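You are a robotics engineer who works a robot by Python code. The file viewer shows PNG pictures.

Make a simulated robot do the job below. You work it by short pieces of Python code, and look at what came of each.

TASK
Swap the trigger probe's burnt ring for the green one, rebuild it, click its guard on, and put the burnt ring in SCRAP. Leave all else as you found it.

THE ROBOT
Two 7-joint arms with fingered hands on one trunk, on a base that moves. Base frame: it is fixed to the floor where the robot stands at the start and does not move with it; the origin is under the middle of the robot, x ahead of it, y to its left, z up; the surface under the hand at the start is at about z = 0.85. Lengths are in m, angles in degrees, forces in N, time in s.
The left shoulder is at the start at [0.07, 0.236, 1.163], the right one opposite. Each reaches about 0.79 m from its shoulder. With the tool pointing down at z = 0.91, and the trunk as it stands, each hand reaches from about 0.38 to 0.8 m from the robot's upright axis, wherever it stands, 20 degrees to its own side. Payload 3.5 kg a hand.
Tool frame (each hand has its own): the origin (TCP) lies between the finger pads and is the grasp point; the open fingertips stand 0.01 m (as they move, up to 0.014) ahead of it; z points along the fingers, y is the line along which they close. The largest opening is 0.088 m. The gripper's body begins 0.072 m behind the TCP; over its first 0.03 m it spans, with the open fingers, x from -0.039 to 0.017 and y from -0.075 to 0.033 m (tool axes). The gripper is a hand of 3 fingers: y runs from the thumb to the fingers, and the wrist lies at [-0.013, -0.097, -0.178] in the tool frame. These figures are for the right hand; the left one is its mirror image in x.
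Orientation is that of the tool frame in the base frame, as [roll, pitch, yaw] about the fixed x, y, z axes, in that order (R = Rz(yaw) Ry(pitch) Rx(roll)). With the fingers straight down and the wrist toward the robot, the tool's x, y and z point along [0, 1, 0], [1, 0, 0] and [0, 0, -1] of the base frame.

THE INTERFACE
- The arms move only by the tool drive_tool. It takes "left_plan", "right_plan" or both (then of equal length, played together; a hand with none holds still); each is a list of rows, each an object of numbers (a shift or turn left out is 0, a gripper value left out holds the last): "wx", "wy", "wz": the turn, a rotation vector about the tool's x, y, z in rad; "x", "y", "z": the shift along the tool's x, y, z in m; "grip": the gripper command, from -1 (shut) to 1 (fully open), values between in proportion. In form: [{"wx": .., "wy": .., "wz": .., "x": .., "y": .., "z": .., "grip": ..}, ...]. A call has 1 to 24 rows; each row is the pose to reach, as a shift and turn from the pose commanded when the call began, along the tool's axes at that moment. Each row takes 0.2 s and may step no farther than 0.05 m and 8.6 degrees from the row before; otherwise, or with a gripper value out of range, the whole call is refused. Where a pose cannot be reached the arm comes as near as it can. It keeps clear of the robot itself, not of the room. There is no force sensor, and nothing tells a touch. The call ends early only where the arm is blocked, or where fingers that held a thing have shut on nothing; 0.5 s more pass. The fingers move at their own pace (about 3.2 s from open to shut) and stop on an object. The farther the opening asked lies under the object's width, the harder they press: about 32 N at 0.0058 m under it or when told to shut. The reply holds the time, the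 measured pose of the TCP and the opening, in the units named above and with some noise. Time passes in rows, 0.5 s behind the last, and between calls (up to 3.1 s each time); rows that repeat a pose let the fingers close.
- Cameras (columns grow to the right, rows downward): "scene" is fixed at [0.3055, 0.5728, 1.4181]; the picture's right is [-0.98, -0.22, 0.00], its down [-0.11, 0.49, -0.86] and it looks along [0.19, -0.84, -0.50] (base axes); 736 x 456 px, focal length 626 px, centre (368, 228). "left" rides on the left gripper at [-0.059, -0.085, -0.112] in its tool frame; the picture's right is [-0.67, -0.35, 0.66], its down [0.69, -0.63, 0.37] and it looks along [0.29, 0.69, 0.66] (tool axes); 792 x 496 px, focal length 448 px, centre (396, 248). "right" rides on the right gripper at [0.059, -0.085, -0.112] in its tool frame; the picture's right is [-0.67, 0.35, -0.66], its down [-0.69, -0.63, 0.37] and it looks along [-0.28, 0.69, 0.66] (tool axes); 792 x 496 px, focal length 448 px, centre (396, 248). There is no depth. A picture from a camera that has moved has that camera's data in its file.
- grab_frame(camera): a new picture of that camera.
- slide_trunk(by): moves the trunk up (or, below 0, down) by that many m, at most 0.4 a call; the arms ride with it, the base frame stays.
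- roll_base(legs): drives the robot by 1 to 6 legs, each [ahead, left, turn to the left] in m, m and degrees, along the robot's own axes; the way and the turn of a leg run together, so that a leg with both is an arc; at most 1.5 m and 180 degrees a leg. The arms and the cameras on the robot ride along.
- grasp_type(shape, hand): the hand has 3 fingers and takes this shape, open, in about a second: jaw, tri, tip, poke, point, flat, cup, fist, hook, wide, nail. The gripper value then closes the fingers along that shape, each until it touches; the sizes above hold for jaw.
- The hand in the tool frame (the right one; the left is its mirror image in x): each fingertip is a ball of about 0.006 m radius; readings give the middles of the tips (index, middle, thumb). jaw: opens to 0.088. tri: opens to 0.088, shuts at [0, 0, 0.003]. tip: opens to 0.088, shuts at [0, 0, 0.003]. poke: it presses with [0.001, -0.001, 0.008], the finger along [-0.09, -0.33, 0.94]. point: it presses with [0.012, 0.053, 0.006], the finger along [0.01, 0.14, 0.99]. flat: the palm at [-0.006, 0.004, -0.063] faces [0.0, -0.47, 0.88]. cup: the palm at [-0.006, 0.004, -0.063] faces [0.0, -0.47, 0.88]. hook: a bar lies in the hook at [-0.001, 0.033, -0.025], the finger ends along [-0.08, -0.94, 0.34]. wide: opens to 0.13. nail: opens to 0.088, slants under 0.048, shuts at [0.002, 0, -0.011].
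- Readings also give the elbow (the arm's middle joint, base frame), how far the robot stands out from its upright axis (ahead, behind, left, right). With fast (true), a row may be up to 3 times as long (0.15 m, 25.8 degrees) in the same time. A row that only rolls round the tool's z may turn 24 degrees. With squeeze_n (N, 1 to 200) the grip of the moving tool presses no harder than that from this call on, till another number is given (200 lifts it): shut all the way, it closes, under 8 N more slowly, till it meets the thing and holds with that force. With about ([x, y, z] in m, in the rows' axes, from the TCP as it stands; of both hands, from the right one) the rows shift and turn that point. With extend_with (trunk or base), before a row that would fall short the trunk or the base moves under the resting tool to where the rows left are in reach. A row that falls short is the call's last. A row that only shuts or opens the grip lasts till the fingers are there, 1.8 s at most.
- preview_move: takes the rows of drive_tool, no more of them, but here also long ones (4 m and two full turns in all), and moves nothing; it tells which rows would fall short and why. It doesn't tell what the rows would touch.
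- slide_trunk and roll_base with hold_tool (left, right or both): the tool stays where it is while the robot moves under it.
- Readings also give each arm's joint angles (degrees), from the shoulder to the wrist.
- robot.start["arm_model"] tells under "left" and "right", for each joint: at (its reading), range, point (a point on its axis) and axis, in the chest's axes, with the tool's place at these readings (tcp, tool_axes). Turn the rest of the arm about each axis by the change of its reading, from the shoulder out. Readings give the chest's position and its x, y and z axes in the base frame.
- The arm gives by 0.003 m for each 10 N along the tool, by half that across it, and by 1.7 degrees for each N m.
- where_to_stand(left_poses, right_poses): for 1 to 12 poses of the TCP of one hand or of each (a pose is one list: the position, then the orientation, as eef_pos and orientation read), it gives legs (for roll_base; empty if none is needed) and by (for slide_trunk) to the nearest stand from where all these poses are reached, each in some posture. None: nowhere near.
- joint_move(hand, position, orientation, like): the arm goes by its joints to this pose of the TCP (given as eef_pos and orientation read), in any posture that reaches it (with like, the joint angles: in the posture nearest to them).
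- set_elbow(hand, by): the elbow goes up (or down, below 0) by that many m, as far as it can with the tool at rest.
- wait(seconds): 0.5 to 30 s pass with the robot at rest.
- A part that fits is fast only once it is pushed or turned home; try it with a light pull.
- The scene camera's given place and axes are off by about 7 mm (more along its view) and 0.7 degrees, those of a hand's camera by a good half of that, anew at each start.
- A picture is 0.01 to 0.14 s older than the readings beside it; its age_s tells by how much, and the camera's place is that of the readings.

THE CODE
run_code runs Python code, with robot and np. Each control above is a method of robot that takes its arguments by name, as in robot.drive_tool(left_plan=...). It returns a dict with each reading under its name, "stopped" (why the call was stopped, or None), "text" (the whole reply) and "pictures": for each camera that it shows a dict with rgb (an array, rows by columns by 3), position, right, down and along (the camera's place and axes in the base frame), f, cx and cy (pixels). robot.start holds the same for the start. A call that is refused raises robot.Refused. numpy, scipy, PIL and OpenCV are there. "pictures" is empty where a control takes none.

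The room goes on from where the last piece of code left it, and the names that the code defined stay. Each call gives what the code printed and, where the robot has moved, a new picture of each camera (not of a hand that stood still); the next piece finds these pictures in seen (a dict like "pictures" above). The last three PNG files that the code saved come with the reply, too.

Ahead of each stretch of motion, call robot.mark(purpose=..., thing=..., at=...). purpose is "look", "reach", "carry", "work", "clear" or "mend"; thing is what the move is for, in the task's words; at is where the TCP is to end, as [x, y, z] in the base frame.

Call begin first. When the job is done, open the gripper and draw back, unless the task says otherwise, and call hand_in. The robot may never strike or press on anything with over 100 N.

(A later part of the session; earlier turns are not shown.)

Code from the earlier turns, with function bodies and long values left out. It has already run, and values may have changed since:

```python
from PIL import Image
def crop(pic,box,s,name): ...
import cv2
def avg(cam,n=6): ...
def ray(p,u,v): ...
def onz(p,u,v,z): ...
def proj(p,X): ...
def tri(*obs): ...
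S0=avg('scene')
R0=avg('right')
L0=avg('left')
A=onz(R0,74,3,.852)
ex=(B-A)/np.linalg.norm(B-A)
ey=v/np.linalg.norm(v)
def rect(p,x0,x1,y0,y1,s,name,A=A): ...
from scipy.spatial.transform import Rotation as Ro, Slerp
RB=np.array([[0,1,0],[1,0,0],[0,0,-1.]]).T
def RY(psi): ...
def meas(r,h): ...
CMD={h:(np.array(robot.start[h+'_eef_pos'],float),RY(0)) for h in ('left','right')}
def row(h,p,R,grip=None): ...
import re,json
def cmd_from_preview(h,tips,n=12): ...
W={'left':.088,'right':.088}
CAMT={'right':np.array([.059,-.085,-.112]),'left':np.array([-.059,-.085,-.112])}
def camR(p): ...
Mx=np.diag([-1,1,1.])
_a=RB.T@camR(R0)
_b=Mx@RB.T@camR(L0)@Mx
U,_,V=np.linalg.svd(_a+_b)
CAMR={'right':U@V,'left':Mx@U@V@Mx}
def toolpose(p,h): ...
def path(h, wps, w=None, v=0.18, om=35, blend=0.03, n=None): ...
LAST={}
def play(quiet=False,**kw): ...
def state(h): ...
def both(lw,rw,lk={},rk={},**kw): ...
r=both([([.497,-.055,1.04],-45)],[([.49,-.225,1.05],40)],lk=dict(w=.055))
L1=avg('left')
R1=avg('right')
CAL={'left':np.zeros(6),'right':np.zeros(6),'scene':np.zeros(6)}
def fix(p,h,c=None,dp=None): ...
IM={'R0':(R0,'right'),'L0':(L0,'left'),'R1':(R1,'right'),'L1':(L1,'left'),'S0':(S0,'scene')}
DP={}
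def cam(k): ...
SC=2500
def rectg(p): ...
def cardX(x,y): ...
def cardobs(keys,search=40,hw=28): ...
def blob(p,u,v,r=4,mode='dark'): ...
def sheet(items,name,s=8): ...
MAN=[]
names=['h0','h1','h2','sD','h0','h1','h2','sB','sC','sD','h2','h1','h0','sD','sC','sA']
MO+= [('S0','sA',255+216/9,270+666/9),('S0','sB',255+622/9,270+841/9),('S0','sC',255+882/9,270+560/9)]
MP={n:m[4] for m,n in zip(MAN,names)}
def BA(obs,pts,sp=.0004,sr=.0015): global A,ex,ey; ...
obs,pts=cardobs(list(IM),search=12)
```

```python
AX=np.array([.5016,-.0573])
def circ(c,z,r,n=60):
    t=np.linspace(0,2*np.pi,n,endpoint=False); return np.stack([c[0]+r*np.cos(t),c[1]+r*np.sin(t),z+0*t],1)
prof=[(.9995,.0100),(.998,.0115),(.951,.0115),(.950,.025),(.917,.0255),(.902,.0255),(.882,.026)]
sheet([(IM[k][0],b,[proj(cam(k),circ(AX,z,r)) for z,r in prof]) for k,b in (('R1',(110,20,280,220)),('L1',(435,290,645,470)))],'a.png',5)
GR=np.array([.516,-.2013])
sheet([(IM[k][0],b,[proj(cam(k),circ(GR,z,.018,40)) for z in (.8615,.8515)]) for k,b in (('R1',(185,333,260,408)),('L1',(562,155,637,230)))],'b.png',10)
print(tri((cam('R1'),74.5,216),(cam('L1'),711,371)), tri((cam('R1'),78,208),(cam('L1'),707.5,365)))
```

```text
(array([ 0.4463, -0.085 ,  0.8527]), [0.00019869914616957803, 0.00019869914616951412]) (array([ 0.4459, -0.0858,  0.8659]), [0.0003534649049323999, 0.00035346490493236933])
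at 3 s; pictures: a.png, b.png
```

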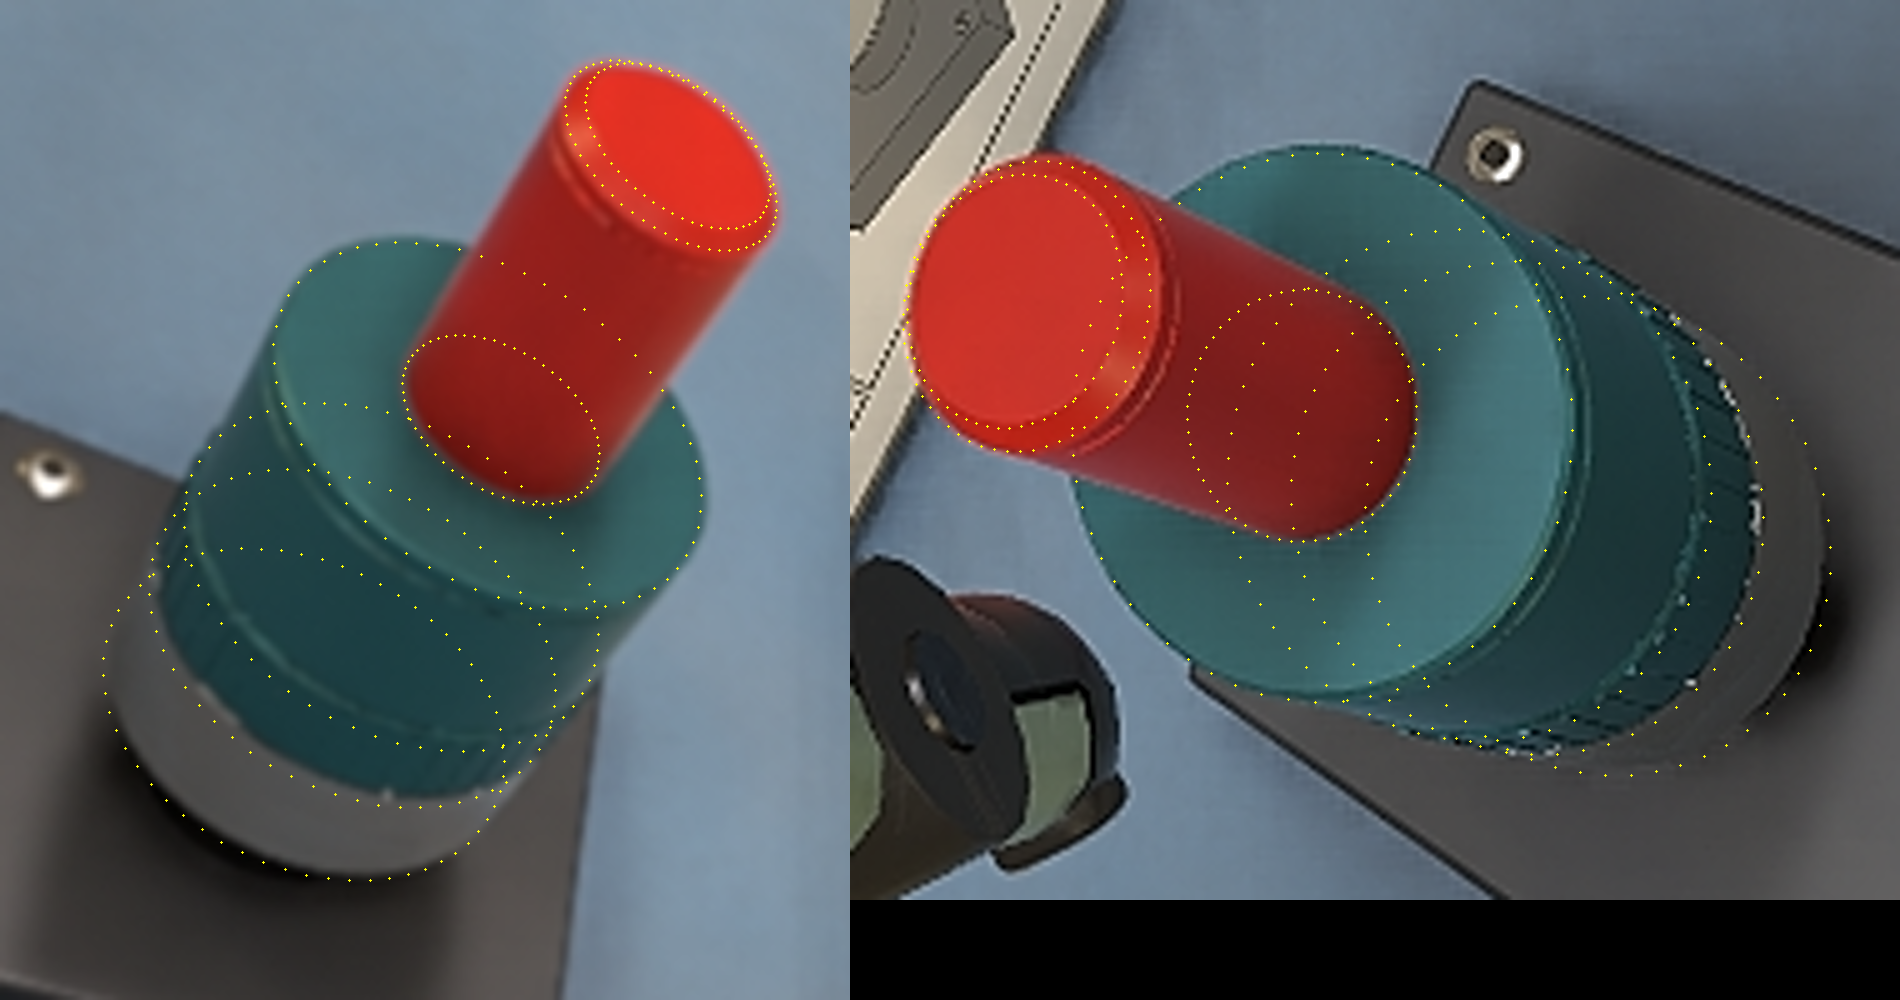

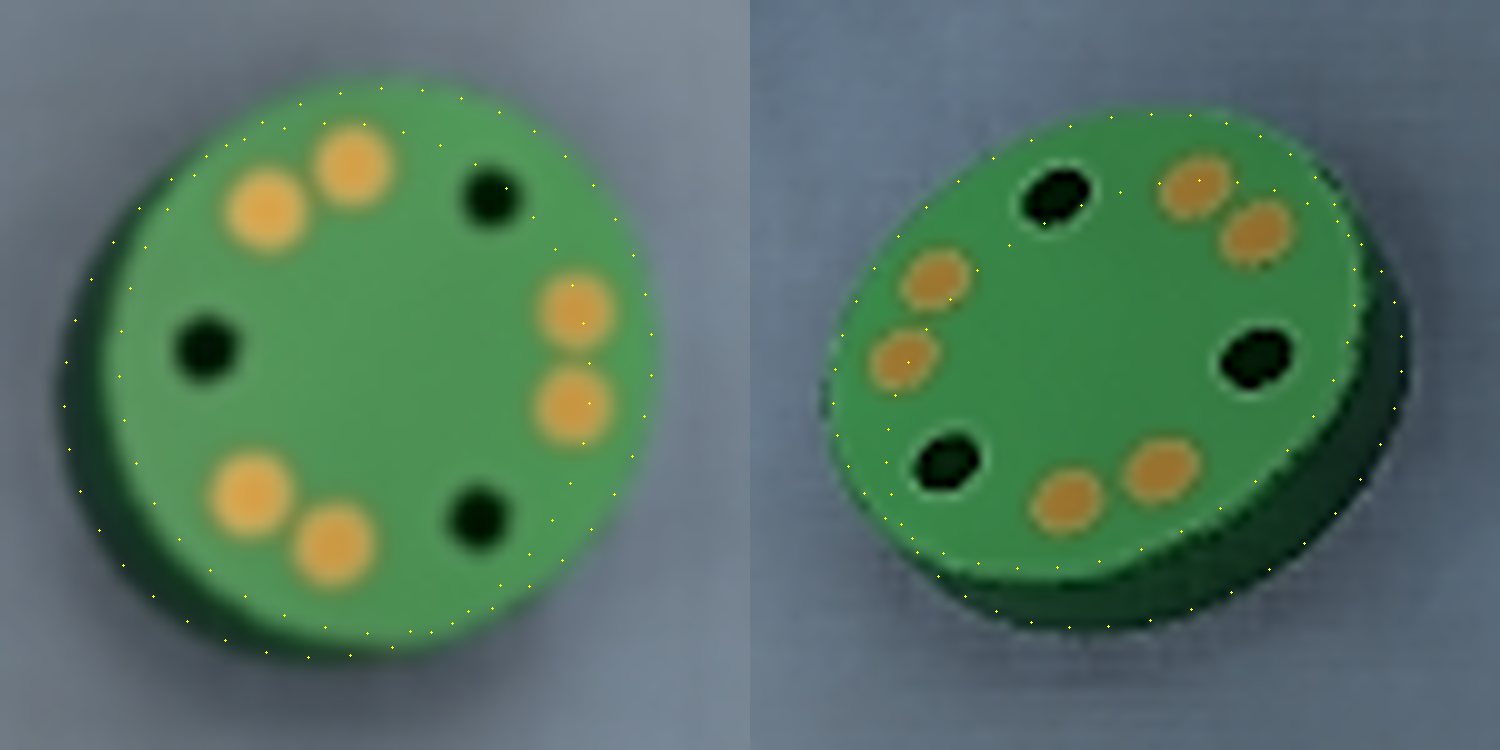

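```python
def grip(h,w,n=1,**kw): return play(**{h:[(*CMD[h],w)]*n},**kw)
robot.mark(purpose='reach',thing='guard',at=[.501,-.0585,.982])
pl=path('left',[([.501,-.0585,1.015],None),([.501,-.0585,.982],None)],w=.042,v=.1)
r=play(left=pl+[(pl[-1][0],pl[-1][1],0.)],squeeze_n=20)
L2=avg('left');R2=avg('right')
crop(R2,(100,0,340,220),5,'a.png')
```

```text
left t 6.6 cmd [ 0.501  -0.0585  0.982 ] cam-err mm [-0.4 -2.4 -0.4] read-err [-0.3 -0.3  0.6] rot [ 0.11 -0.02 -0.13] w 0.0182 
   tips [[-0.0062, 0.0159, 0.0027], [0.0091, 0.0146, 0.0033], [-0.0008, -0.0139, 0.0016]] J [72.5, 24.4, -46.9, 98.6, 80.4, -97.2, 59.4]
at 7 s; pictures: scene, left, a.png
```

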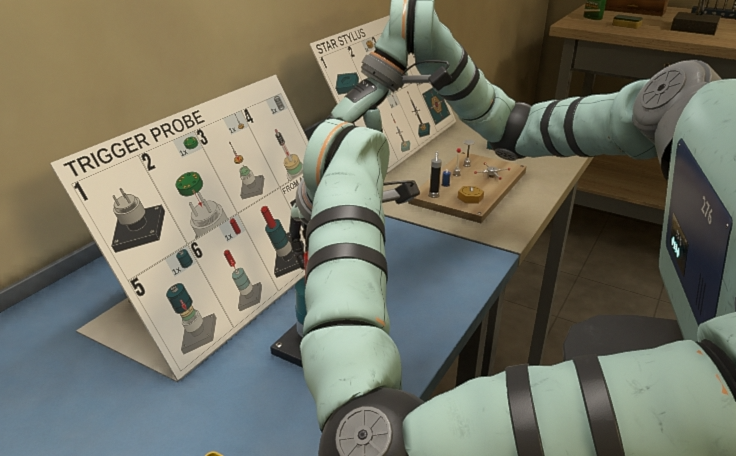

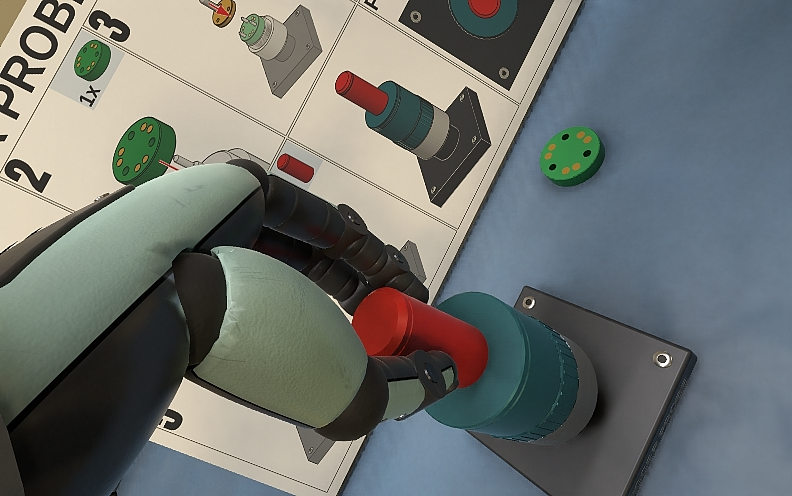

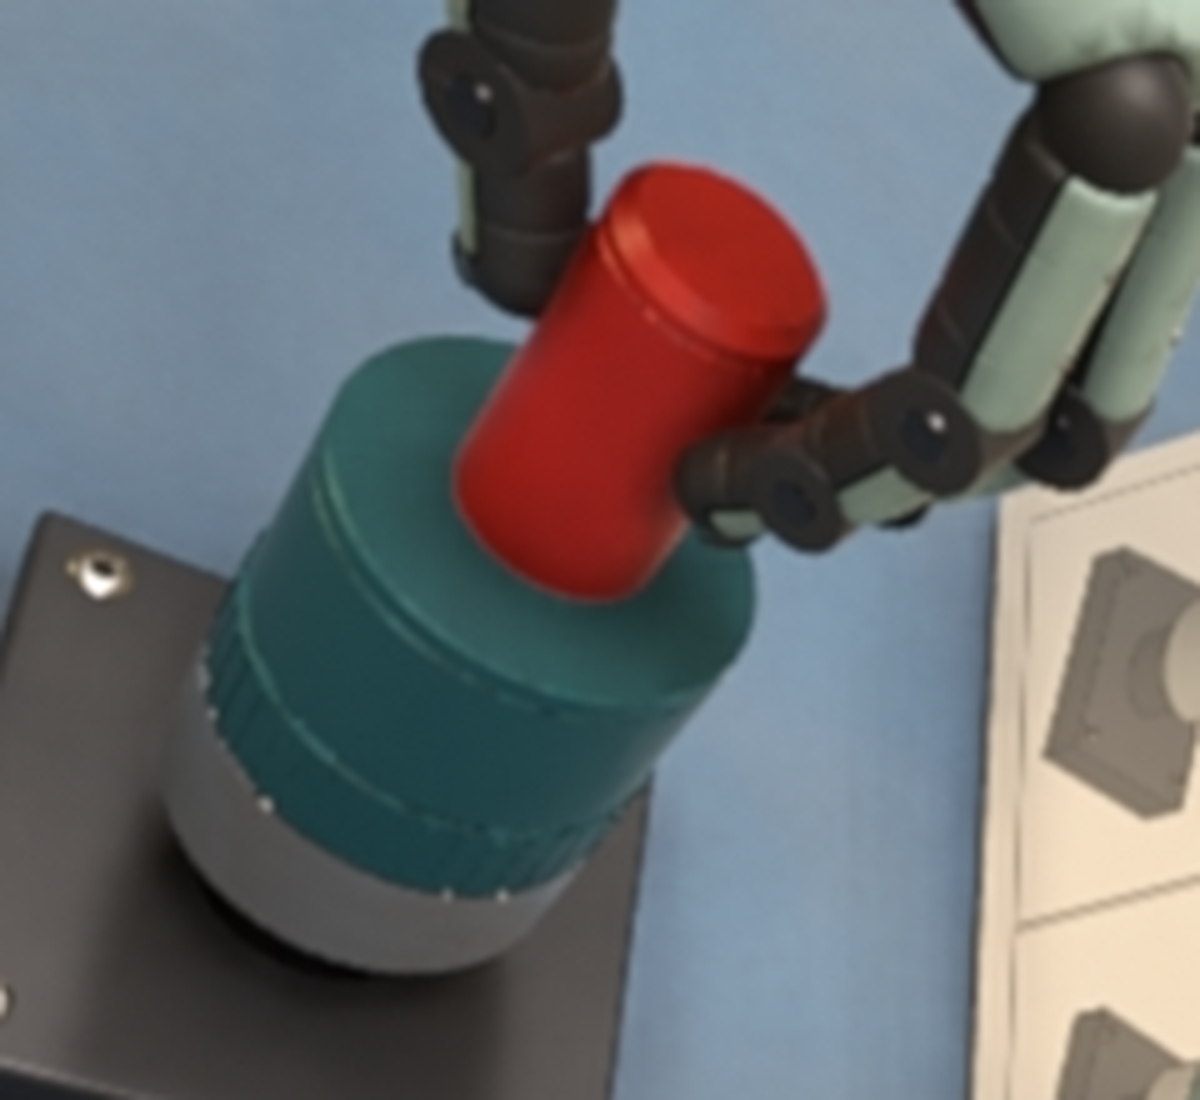

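```python
robot.mark(purpose='work',thing='guard',at=[.501,-.0585,.997])
r=play(left=path('left',[([.501,-.0585,.997],None)],v=.02))
L3=avg('left');R3=avg('right')
crop(R3,(60,0,340,260),4,'a.png')
```

```text
left t 8.1 cmd [ 0.501  -0.0585  0.997 ] cam-err mm [-0.4 -0.3  1. ] read-err [ 0.5  0.3 -0.5] rot [ 0.12 -0.01 -0.17] w 0.0177 
   tips [[-0.0059, 0.0146, 0.0029], [0.0091, 0.0146, 0.0033], [-0.0003, -0.0145, 0.0018]] J [74.3, 25.0, -46.3, 98.6, 82.7, -98.6, 60.2]
at 8 s; pictures: scene, left, a.png
```

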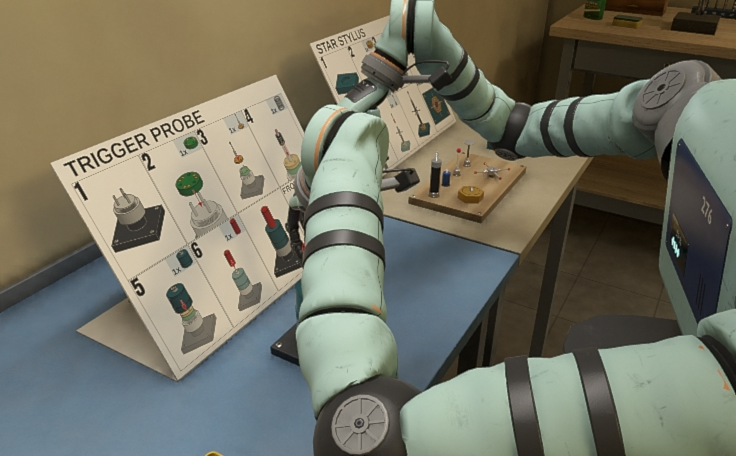

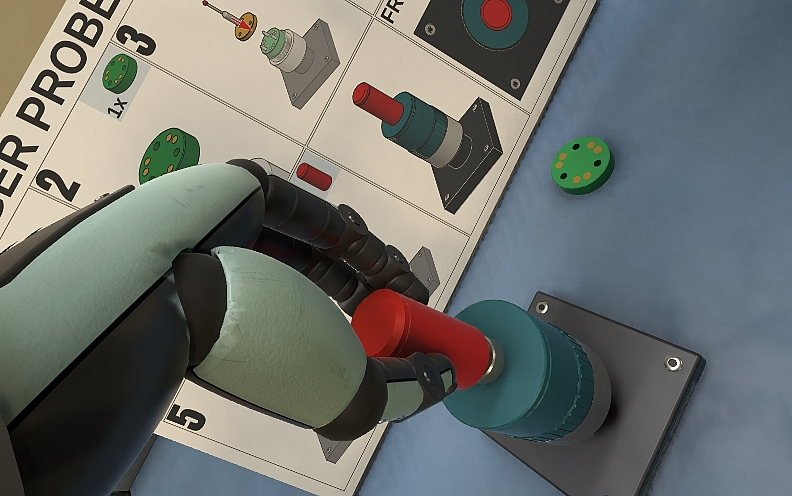

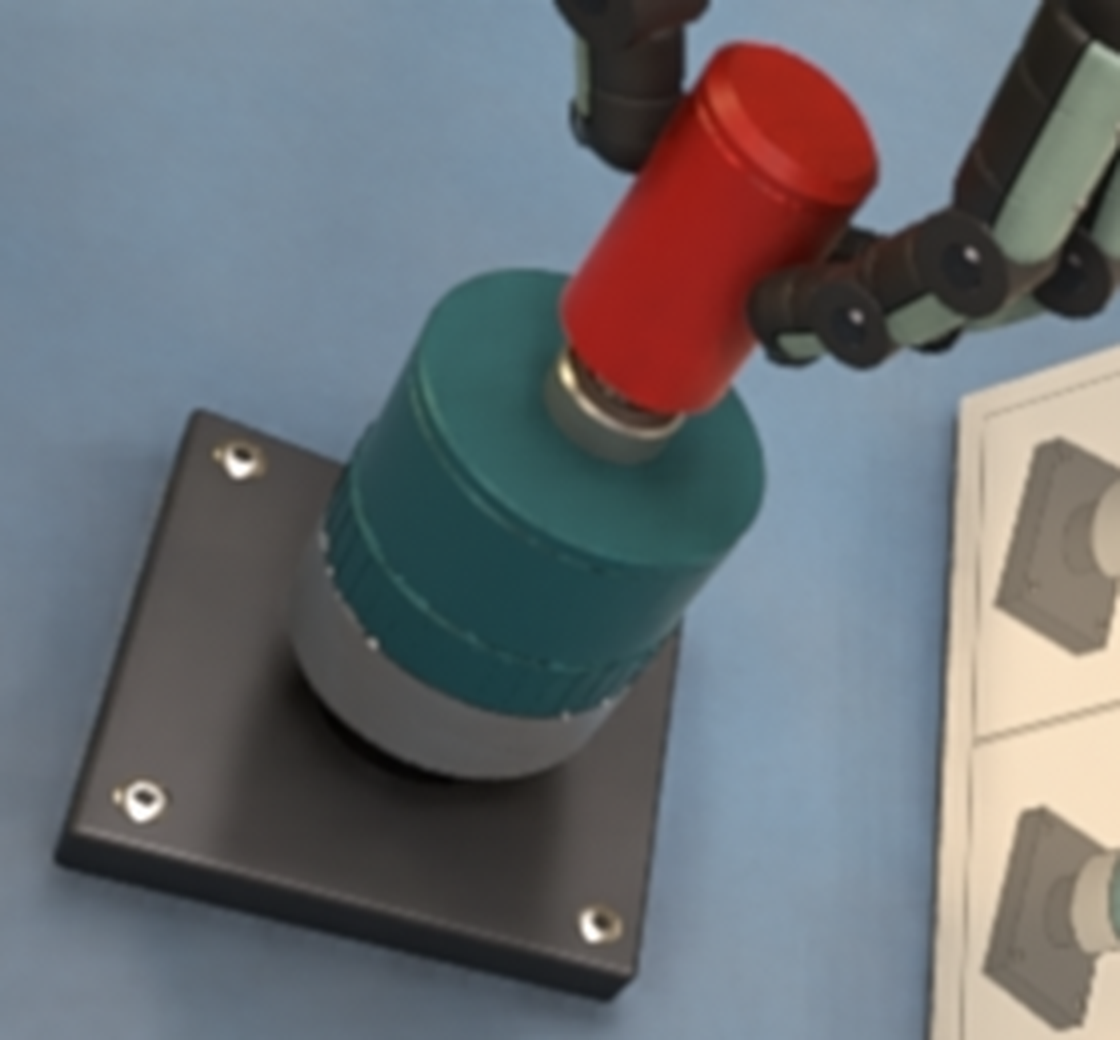

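```python
GP=np.array([.53,.07,.883])
robot.mark(purpose='carry',thing='guard',at=GP.tolist())
pl=path('left',[([.501,-.0585,1.06],None),([.53,.07,1.03],None),([.53,.07,.892],None)],v=.15,blend=.018)
Rg=pl[-1][1]
pl+=[(np.array([.53,.07,z]),Rg,None) for z in (.887,.8845,.883)]
r=play(left=pl)
L4=avg('left');R4=avg('right')
crop(R4,(60,0,340,260),4,'a.png')
```

```text
left t 12.0 cmd [0.53  0.07  0.883] cam-err mm [0.4 1.2 0.9] read-err [-0.1  1.   0.7] rot [ 0.07  0.08 -0.19] w 0.0177 
   tips [[-0.0059, 0.0146, 0.0029], [0.0091, 0.0146, 0.0033], [-0.0003, -0.0145, 0.0018]] J [51.0, 35.1, -37.5, 100.0, 74.9, -85.1, 34.0]
at 12 s; pictures: scene, left, a.png
```

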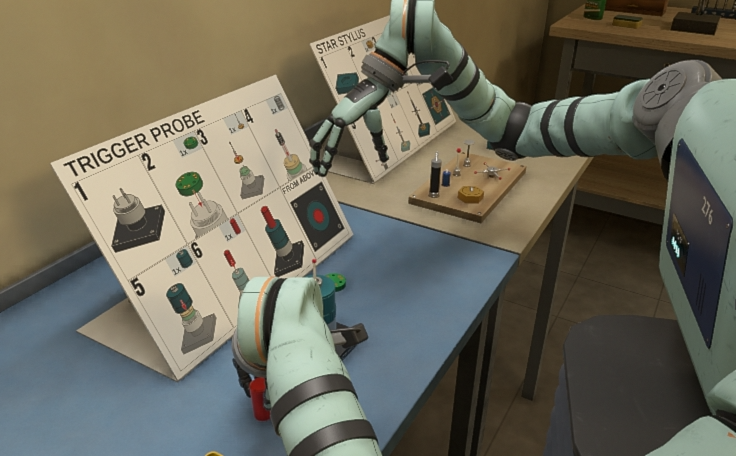

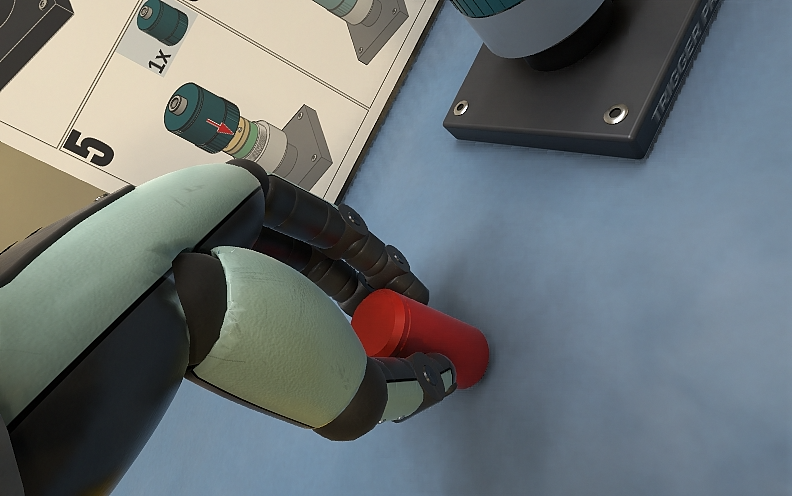

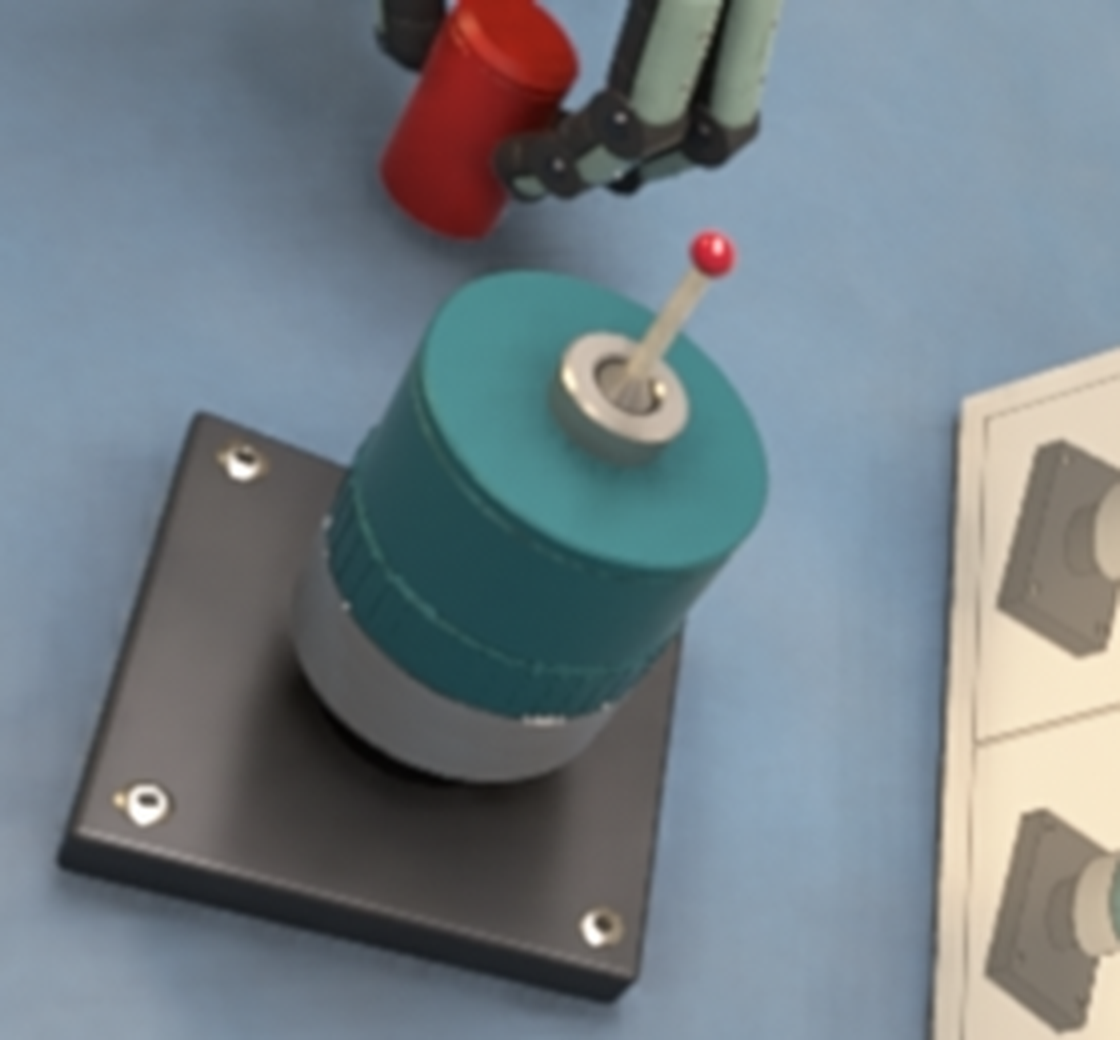

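```python
IM.update({'L2':(L2,'left'),'L3':(L3,'left'),'L4':(L4,'left'),'R4':(R4,'right')})
def addman(k,ns):
    for n in ns:
        u,v=proj(cam(k),MP[n]); d=np.linalg.norm(MP[n]-cam(k)['position'])
        if n[0]=='h':
            b=blob(IM[k][0],u,v,r=max(5,.0036*448/d)); MO.append((k,n,*b))
obs,pts=cardobs(list(IM),search=16)
for k in ('L2','L3','R4'): addman(k,['h0','h1','h2'])
MO+=[('L2','sD',528.7,302),('L2','sC',662,359),('L4','sA',460.3,106.8),('L4','sB',615.3,113.3)]
BA(obs+MO,{**pts,**MP},sp=.0007,sr=.0015)
def truetool(k,h=None):
    p,h=IM[k]; return toolpose(fix(p,h,np.zeros(6),DP[k]),h)
for k,c in (('L1',[.497,-.055,1.04]),('L2',[.501,-.0585,.982]),('L3',[.501,-.0585,.997]),('L4',GP),('R1',[.49,-.225,1.05]),('R4',[.49,-.225,1.05])): print(k,np.round((truetool(k)[0]-c)*1e3,1))
sheet([(IM[k][0],b,[proj(cam(k),circ([.5306,.0712],z,.0117,40)) for z in (.852,.8975)]+[proj(cam(k),[*AX,z]) for z in (.98,.985)]) for k,b in (('R4',(140,0,260,130)),('L4',(340,270,510,410)))],'a.png',6)
crop(L4,(150,70,340,200),7,'b.png')
```

```text
left [-0.2  1.1  2.4 -0.2 -5.4 -6.3] +- [1.3 1.1 1.3 2.4 2.2 2.1]
right [-1.1 -2.2 -4.5  5.2  3.2  7.8] +- [1.4 1.2 1.4 2.4 2.1 2.3]
scene [-0.6  3.9  6.1  4.1 15.8 -2.6] +- [2.6 2.5 2.8 2.6 3.2 2.7]
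R0 80 med px 0.13 [ 0.4  0.4  0.2  0.4 -0.3  1.2]
L0 12 med px 0.18 [-0.   0.3  0.1  0.6 -0.1  0.5]
R1 118 med px 0.14 [-0.3 -0.  -0.1 -0.1 -0.4 -1. ]
L1 61 med px 0.10 [-0.4 -1.2  0.1 -0.9  0.3 -0.4]
S0 116 med px 0.06 [ 0.  -0.  -0.1 -0.2  0.3 -0.3]
L2 51 med px 0.10 [-0.1  1.1  0.6 -0.4 -0.5  0.4]
L3 55 med px 0.12 [ 0.9  0.1 -0.8  0.3  0.2  1.1]
L4 19 med px 0.19 [-0.5 -0.3 -0.2  0.3  0.2 -1.1]
R4 113 med px 0.14 [-0.1 -0.5  0.1  0.4  0.2 -0.4]
h0 [ 0.5253 -0.1935  0.8594] [1.2 1.1 2. ]
h1 [ 0.5045 -0.1991  0.8594] [1.1 1.1 2. ]
h2 [ 0.5198 -0.2144  0.8594] [1.2 1.1 2. ]
sA [ 0.5475 -0.0347  0.8651] [1.2 1.1 2. ]
sB [ 0.4795 -0.0115  0.865 ] [1. 1. 2.]
sC [ 0.4566 -0.0802  0.865 ] [1.  0.9 2. ]
sD [ 0.5248 -0.1032  0.865 ] [1.1 1.  2. ]
L1 [-0.3 -0.6 -0.8]
L2 [-0.4 -1.3  0.3]
L3 [0.5 0.  0.1]
L4 [-0.1  0.8  0.7]
R1 [0.3 0.9 0. ]
R4 [0.  1.1 0.3]
at 12 s; pictures: a.png, b.png
```

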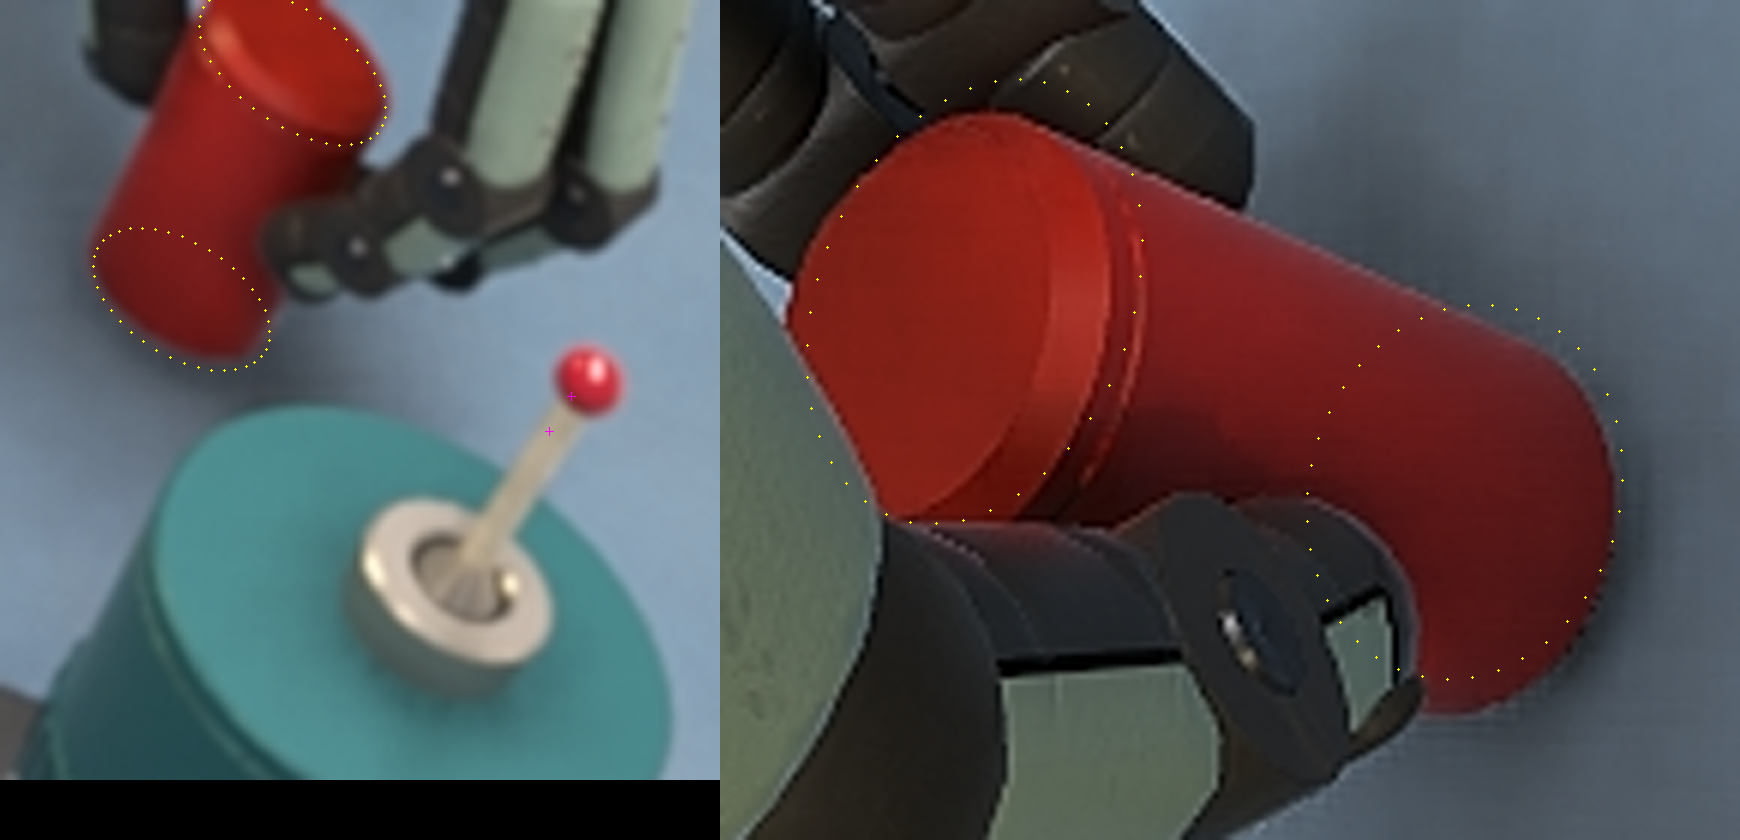

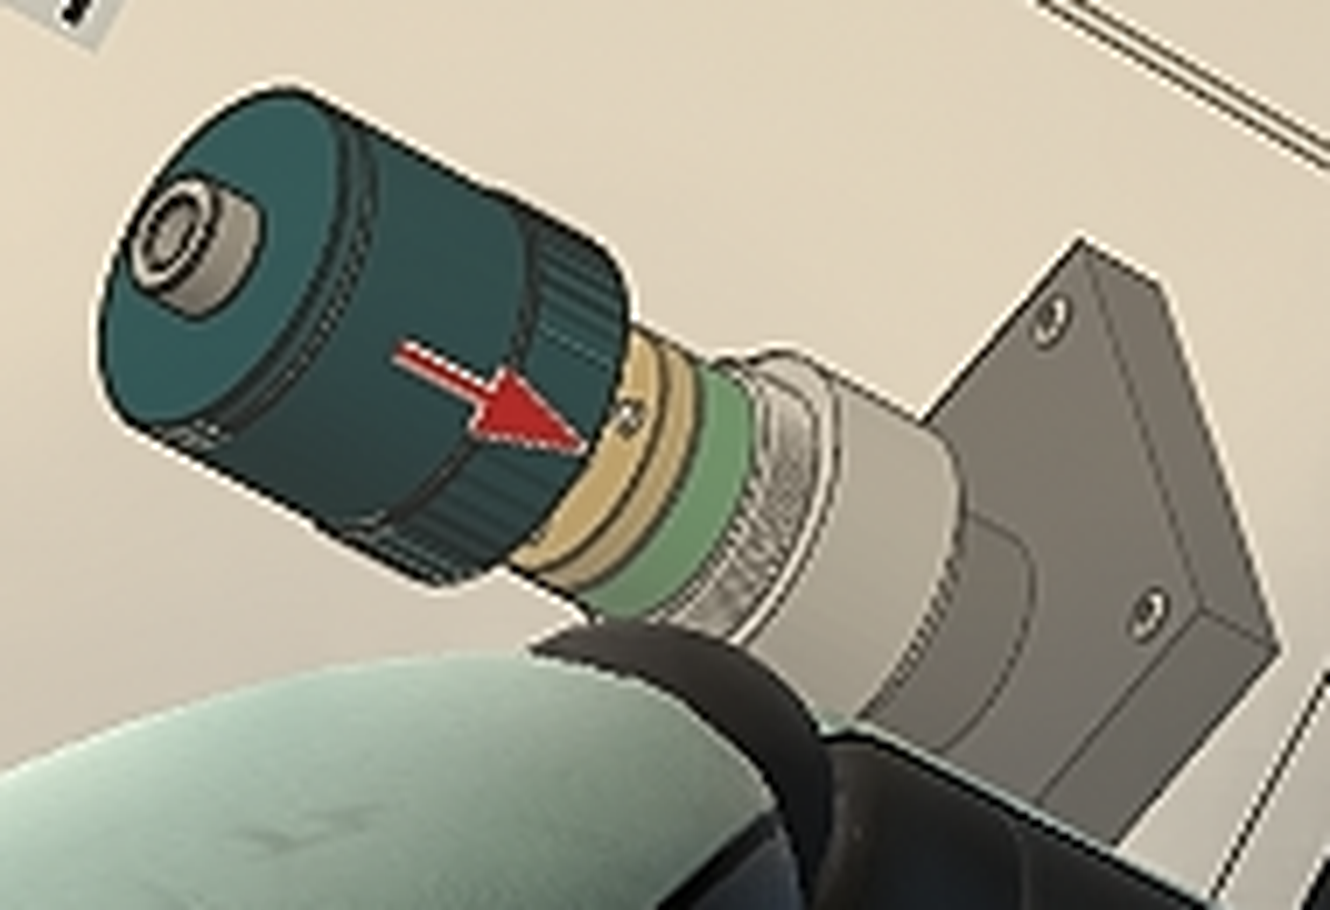

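```python
AX=np.mean([MP[n] for n in ('sA','sB','sC','sD')],0)[:2]; print(AX)
def vcam(h,p,R):
    R=RY(R) if np.isscalar(R) else R
    M=R@CAMR[h]; return fix(dict(position=np.array(p)+R@CAMT[h],right=M[:,0],down=M[:,1],along=M[:,2],f=448.5,cx=396,cy=248),h)
LS=np.array([.525,.075,1.0])
print(proj(vcam('left',LS,-50),[[*AX,z] for z in (.9,.95,1.)]))
def at(h,xy,z,psi,off=(0,0)):
    R=RY(psi); return np.array([xy[0],xy[1],z])-R[:,0]*off[0]-R[:,1]*off[1]
CAPP=at('right',AX-[0,.0006],.939,25,(-.0012,0)); print(CAPP)
robot.mark(purpose='clear',thing='guard',at=LS.tolist())
W['left']=.045
r=play(left=[(*CMD['left'],.045)]+path('left',[([.53,.07,.935],None),(LS,-50)],v=.16))
robot.mark(purpose='reach',thing='probe cap',at=CAPP.tolist())
r=play(right=path('right',[([*CAPP[:2],1.04],25),(CAPP,None)],w=.07,v=.14,blend=.035))
L5=avg('left');R5=avg('right')
crop(L5,(380,0,680,220),5,'a.png')
```

```text
[ 0.5021 -0.0574]
[[598.8777 136.0746]
 [560.7934  79.2191]
 [508.645    1.3675]]
[ 0.5016 -0.0569  0.939 ]
left t 14.9 cmd [0.525 0.075 1.   ] cam-err mm [ 0.5 -0.6  0.2] read-err [-1.8  0.2  0.1] rot [ 0.24 -0.24  0.15] w 0.0446 
   tips [[-0.0046, 0.0276, 0.0032], [0.0089, 0.0282, 0.0024], [-0.0007, -0.0292, 0.003]] J [63.4, 41.1, -33.9, 103.9, 94.3, -97.3, 39.8]
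right t 18.4 cmd [ 0.5016 -0.0569  0.939 ] cam-err mm [ 0.  -1.6  0.7] read-err [ 0.6 -0.7  0.2] rot [-0.11  0.12  0.18] w 0.0718 
   tips [[0.0048, 0.0405, 0.0034], [-0.0092, 0.0415, 0.0027], [-0.0001, -0.0411, 0.0032]] J [53.2, 30.6, -35.0, 112.4, 72.5, -111.4, 72.2]
at 18 s; pictures: scene, right, left, a.png
```

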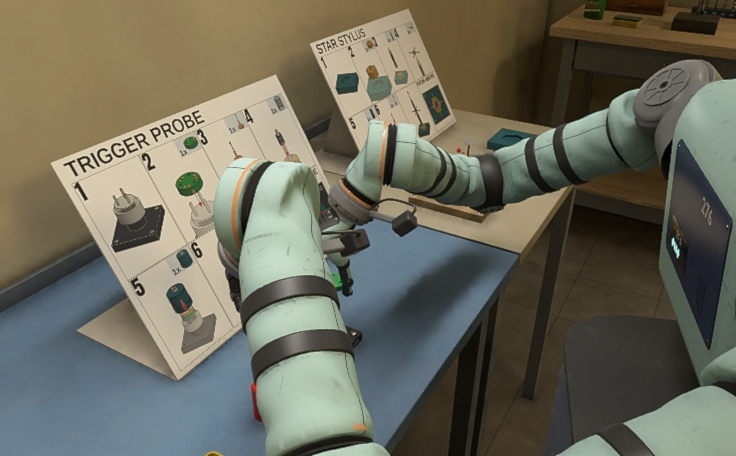

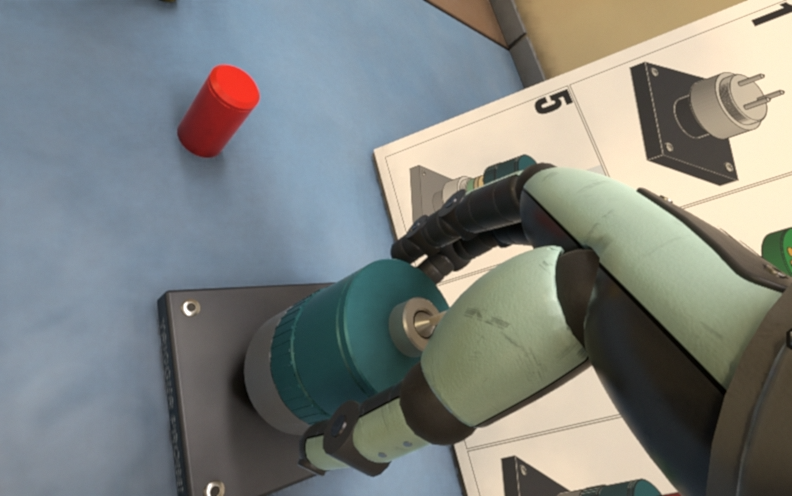

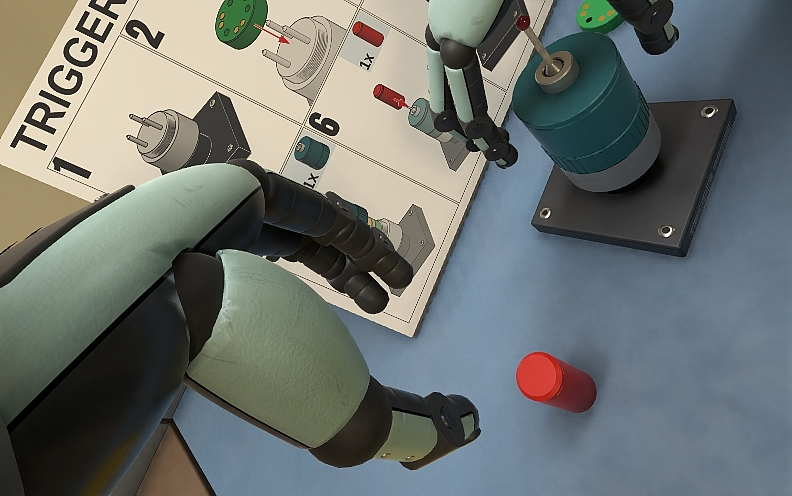

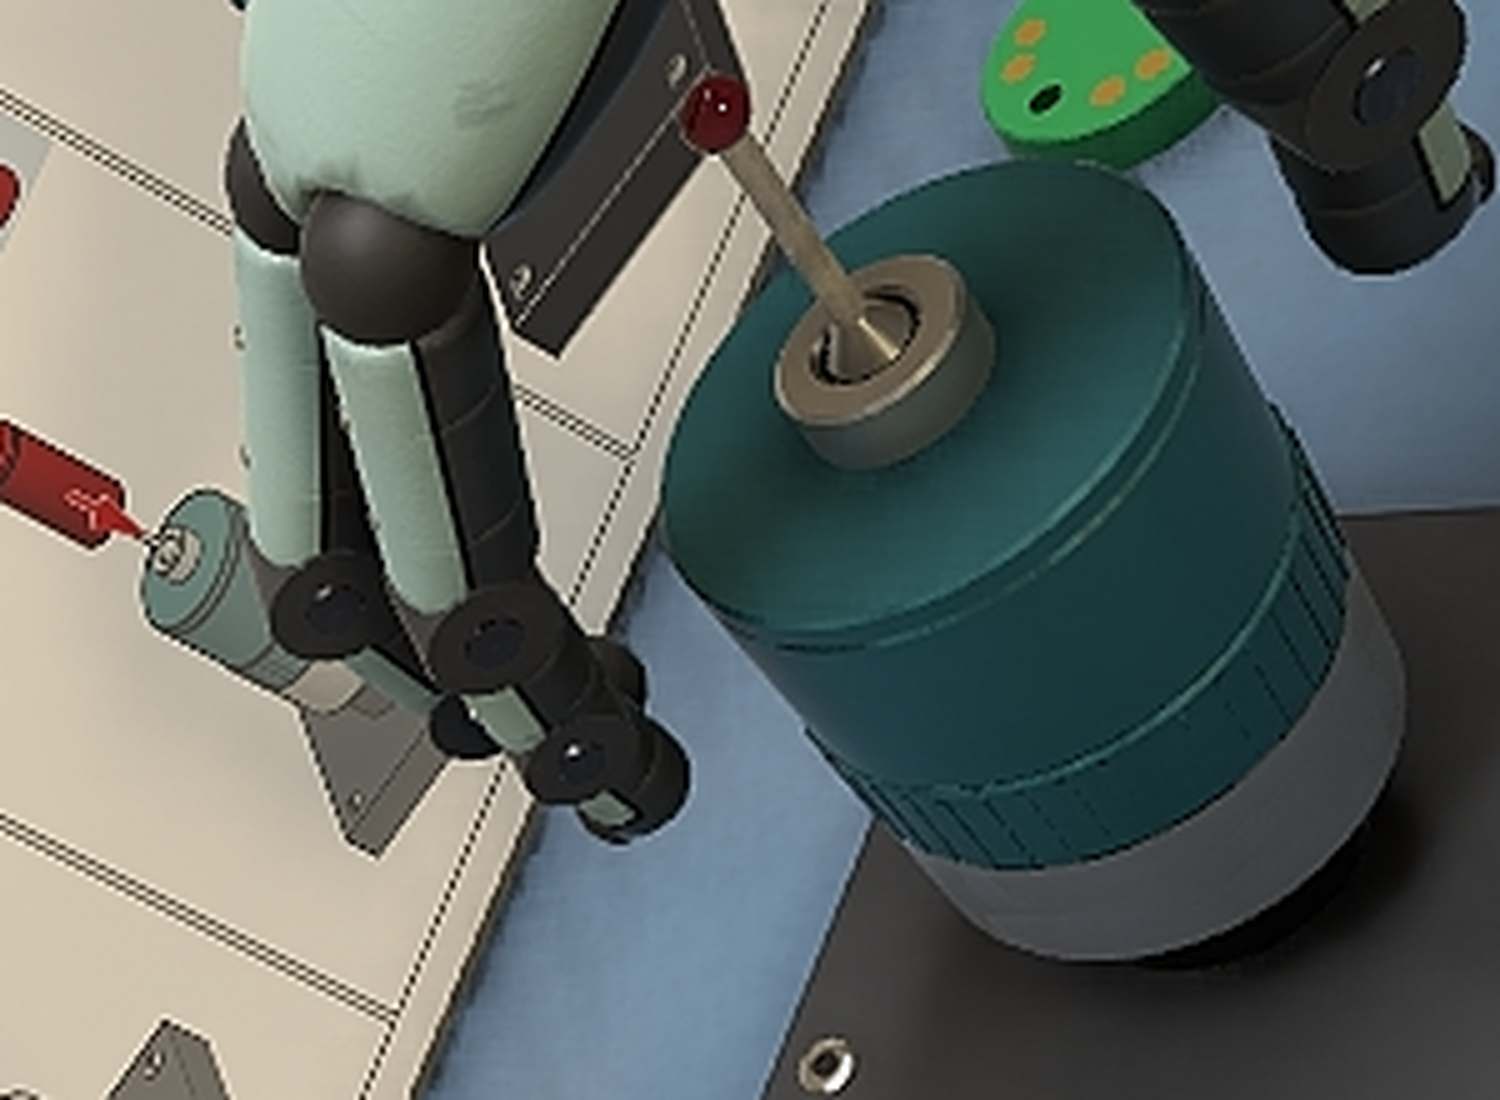

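```python
robot.mark(purpose='work',thing='probe cap',at=(CAPP+[0,0,.006]).tolist())
r=grip('right',0.,1,squeeze_n=25)
L6=avg('left');R6=avg('right')
r=play(right=path('right',[(CAPP+[0,0,.006],None)],v=.02,n=4))
L7=avg('left');R7=avg('right')
sheet([(L6,(480,0,740,260),[]),(L7,(480,0,740,260),[])],'a.png',4)
```

```text
right t 20.9 cmd [ 0.5016 -0.0569  0.939 ] cam-err mm [-0.2 -1.4  0.4] read-err [ 0.4 -0.4  0. ] rot [-0.13  0.11  0.15] w 0.0379 
   tips [[0.0054, 0.0269, 0.0033], [-0.0091, 0.0268, 0.0029], [0.0019, -0.0292, 0.0039]] J [53.2, 30.6, -35.0, 112.5, 72.5, -111.4, 72.3]
right t 22.0 cmd [ 0.5016 -0.0569  0.945 ] cam-err mm [-0.3  1.6 -3. ] read-err [ 0.2 -1.  -3.8] rot [-0.22  0.31  0.21] w 0.0364 
   tips [[0.0054, 0.0269, 0.0033], [-0.0089, 0.0266, 0.0039], [0.0019, -0.0292, 0.0039]] J [53.6, 30.6, -35.1, 112.9, 73.0, -112.1, 73.0]
at 22 s; pictures: scene, right
```

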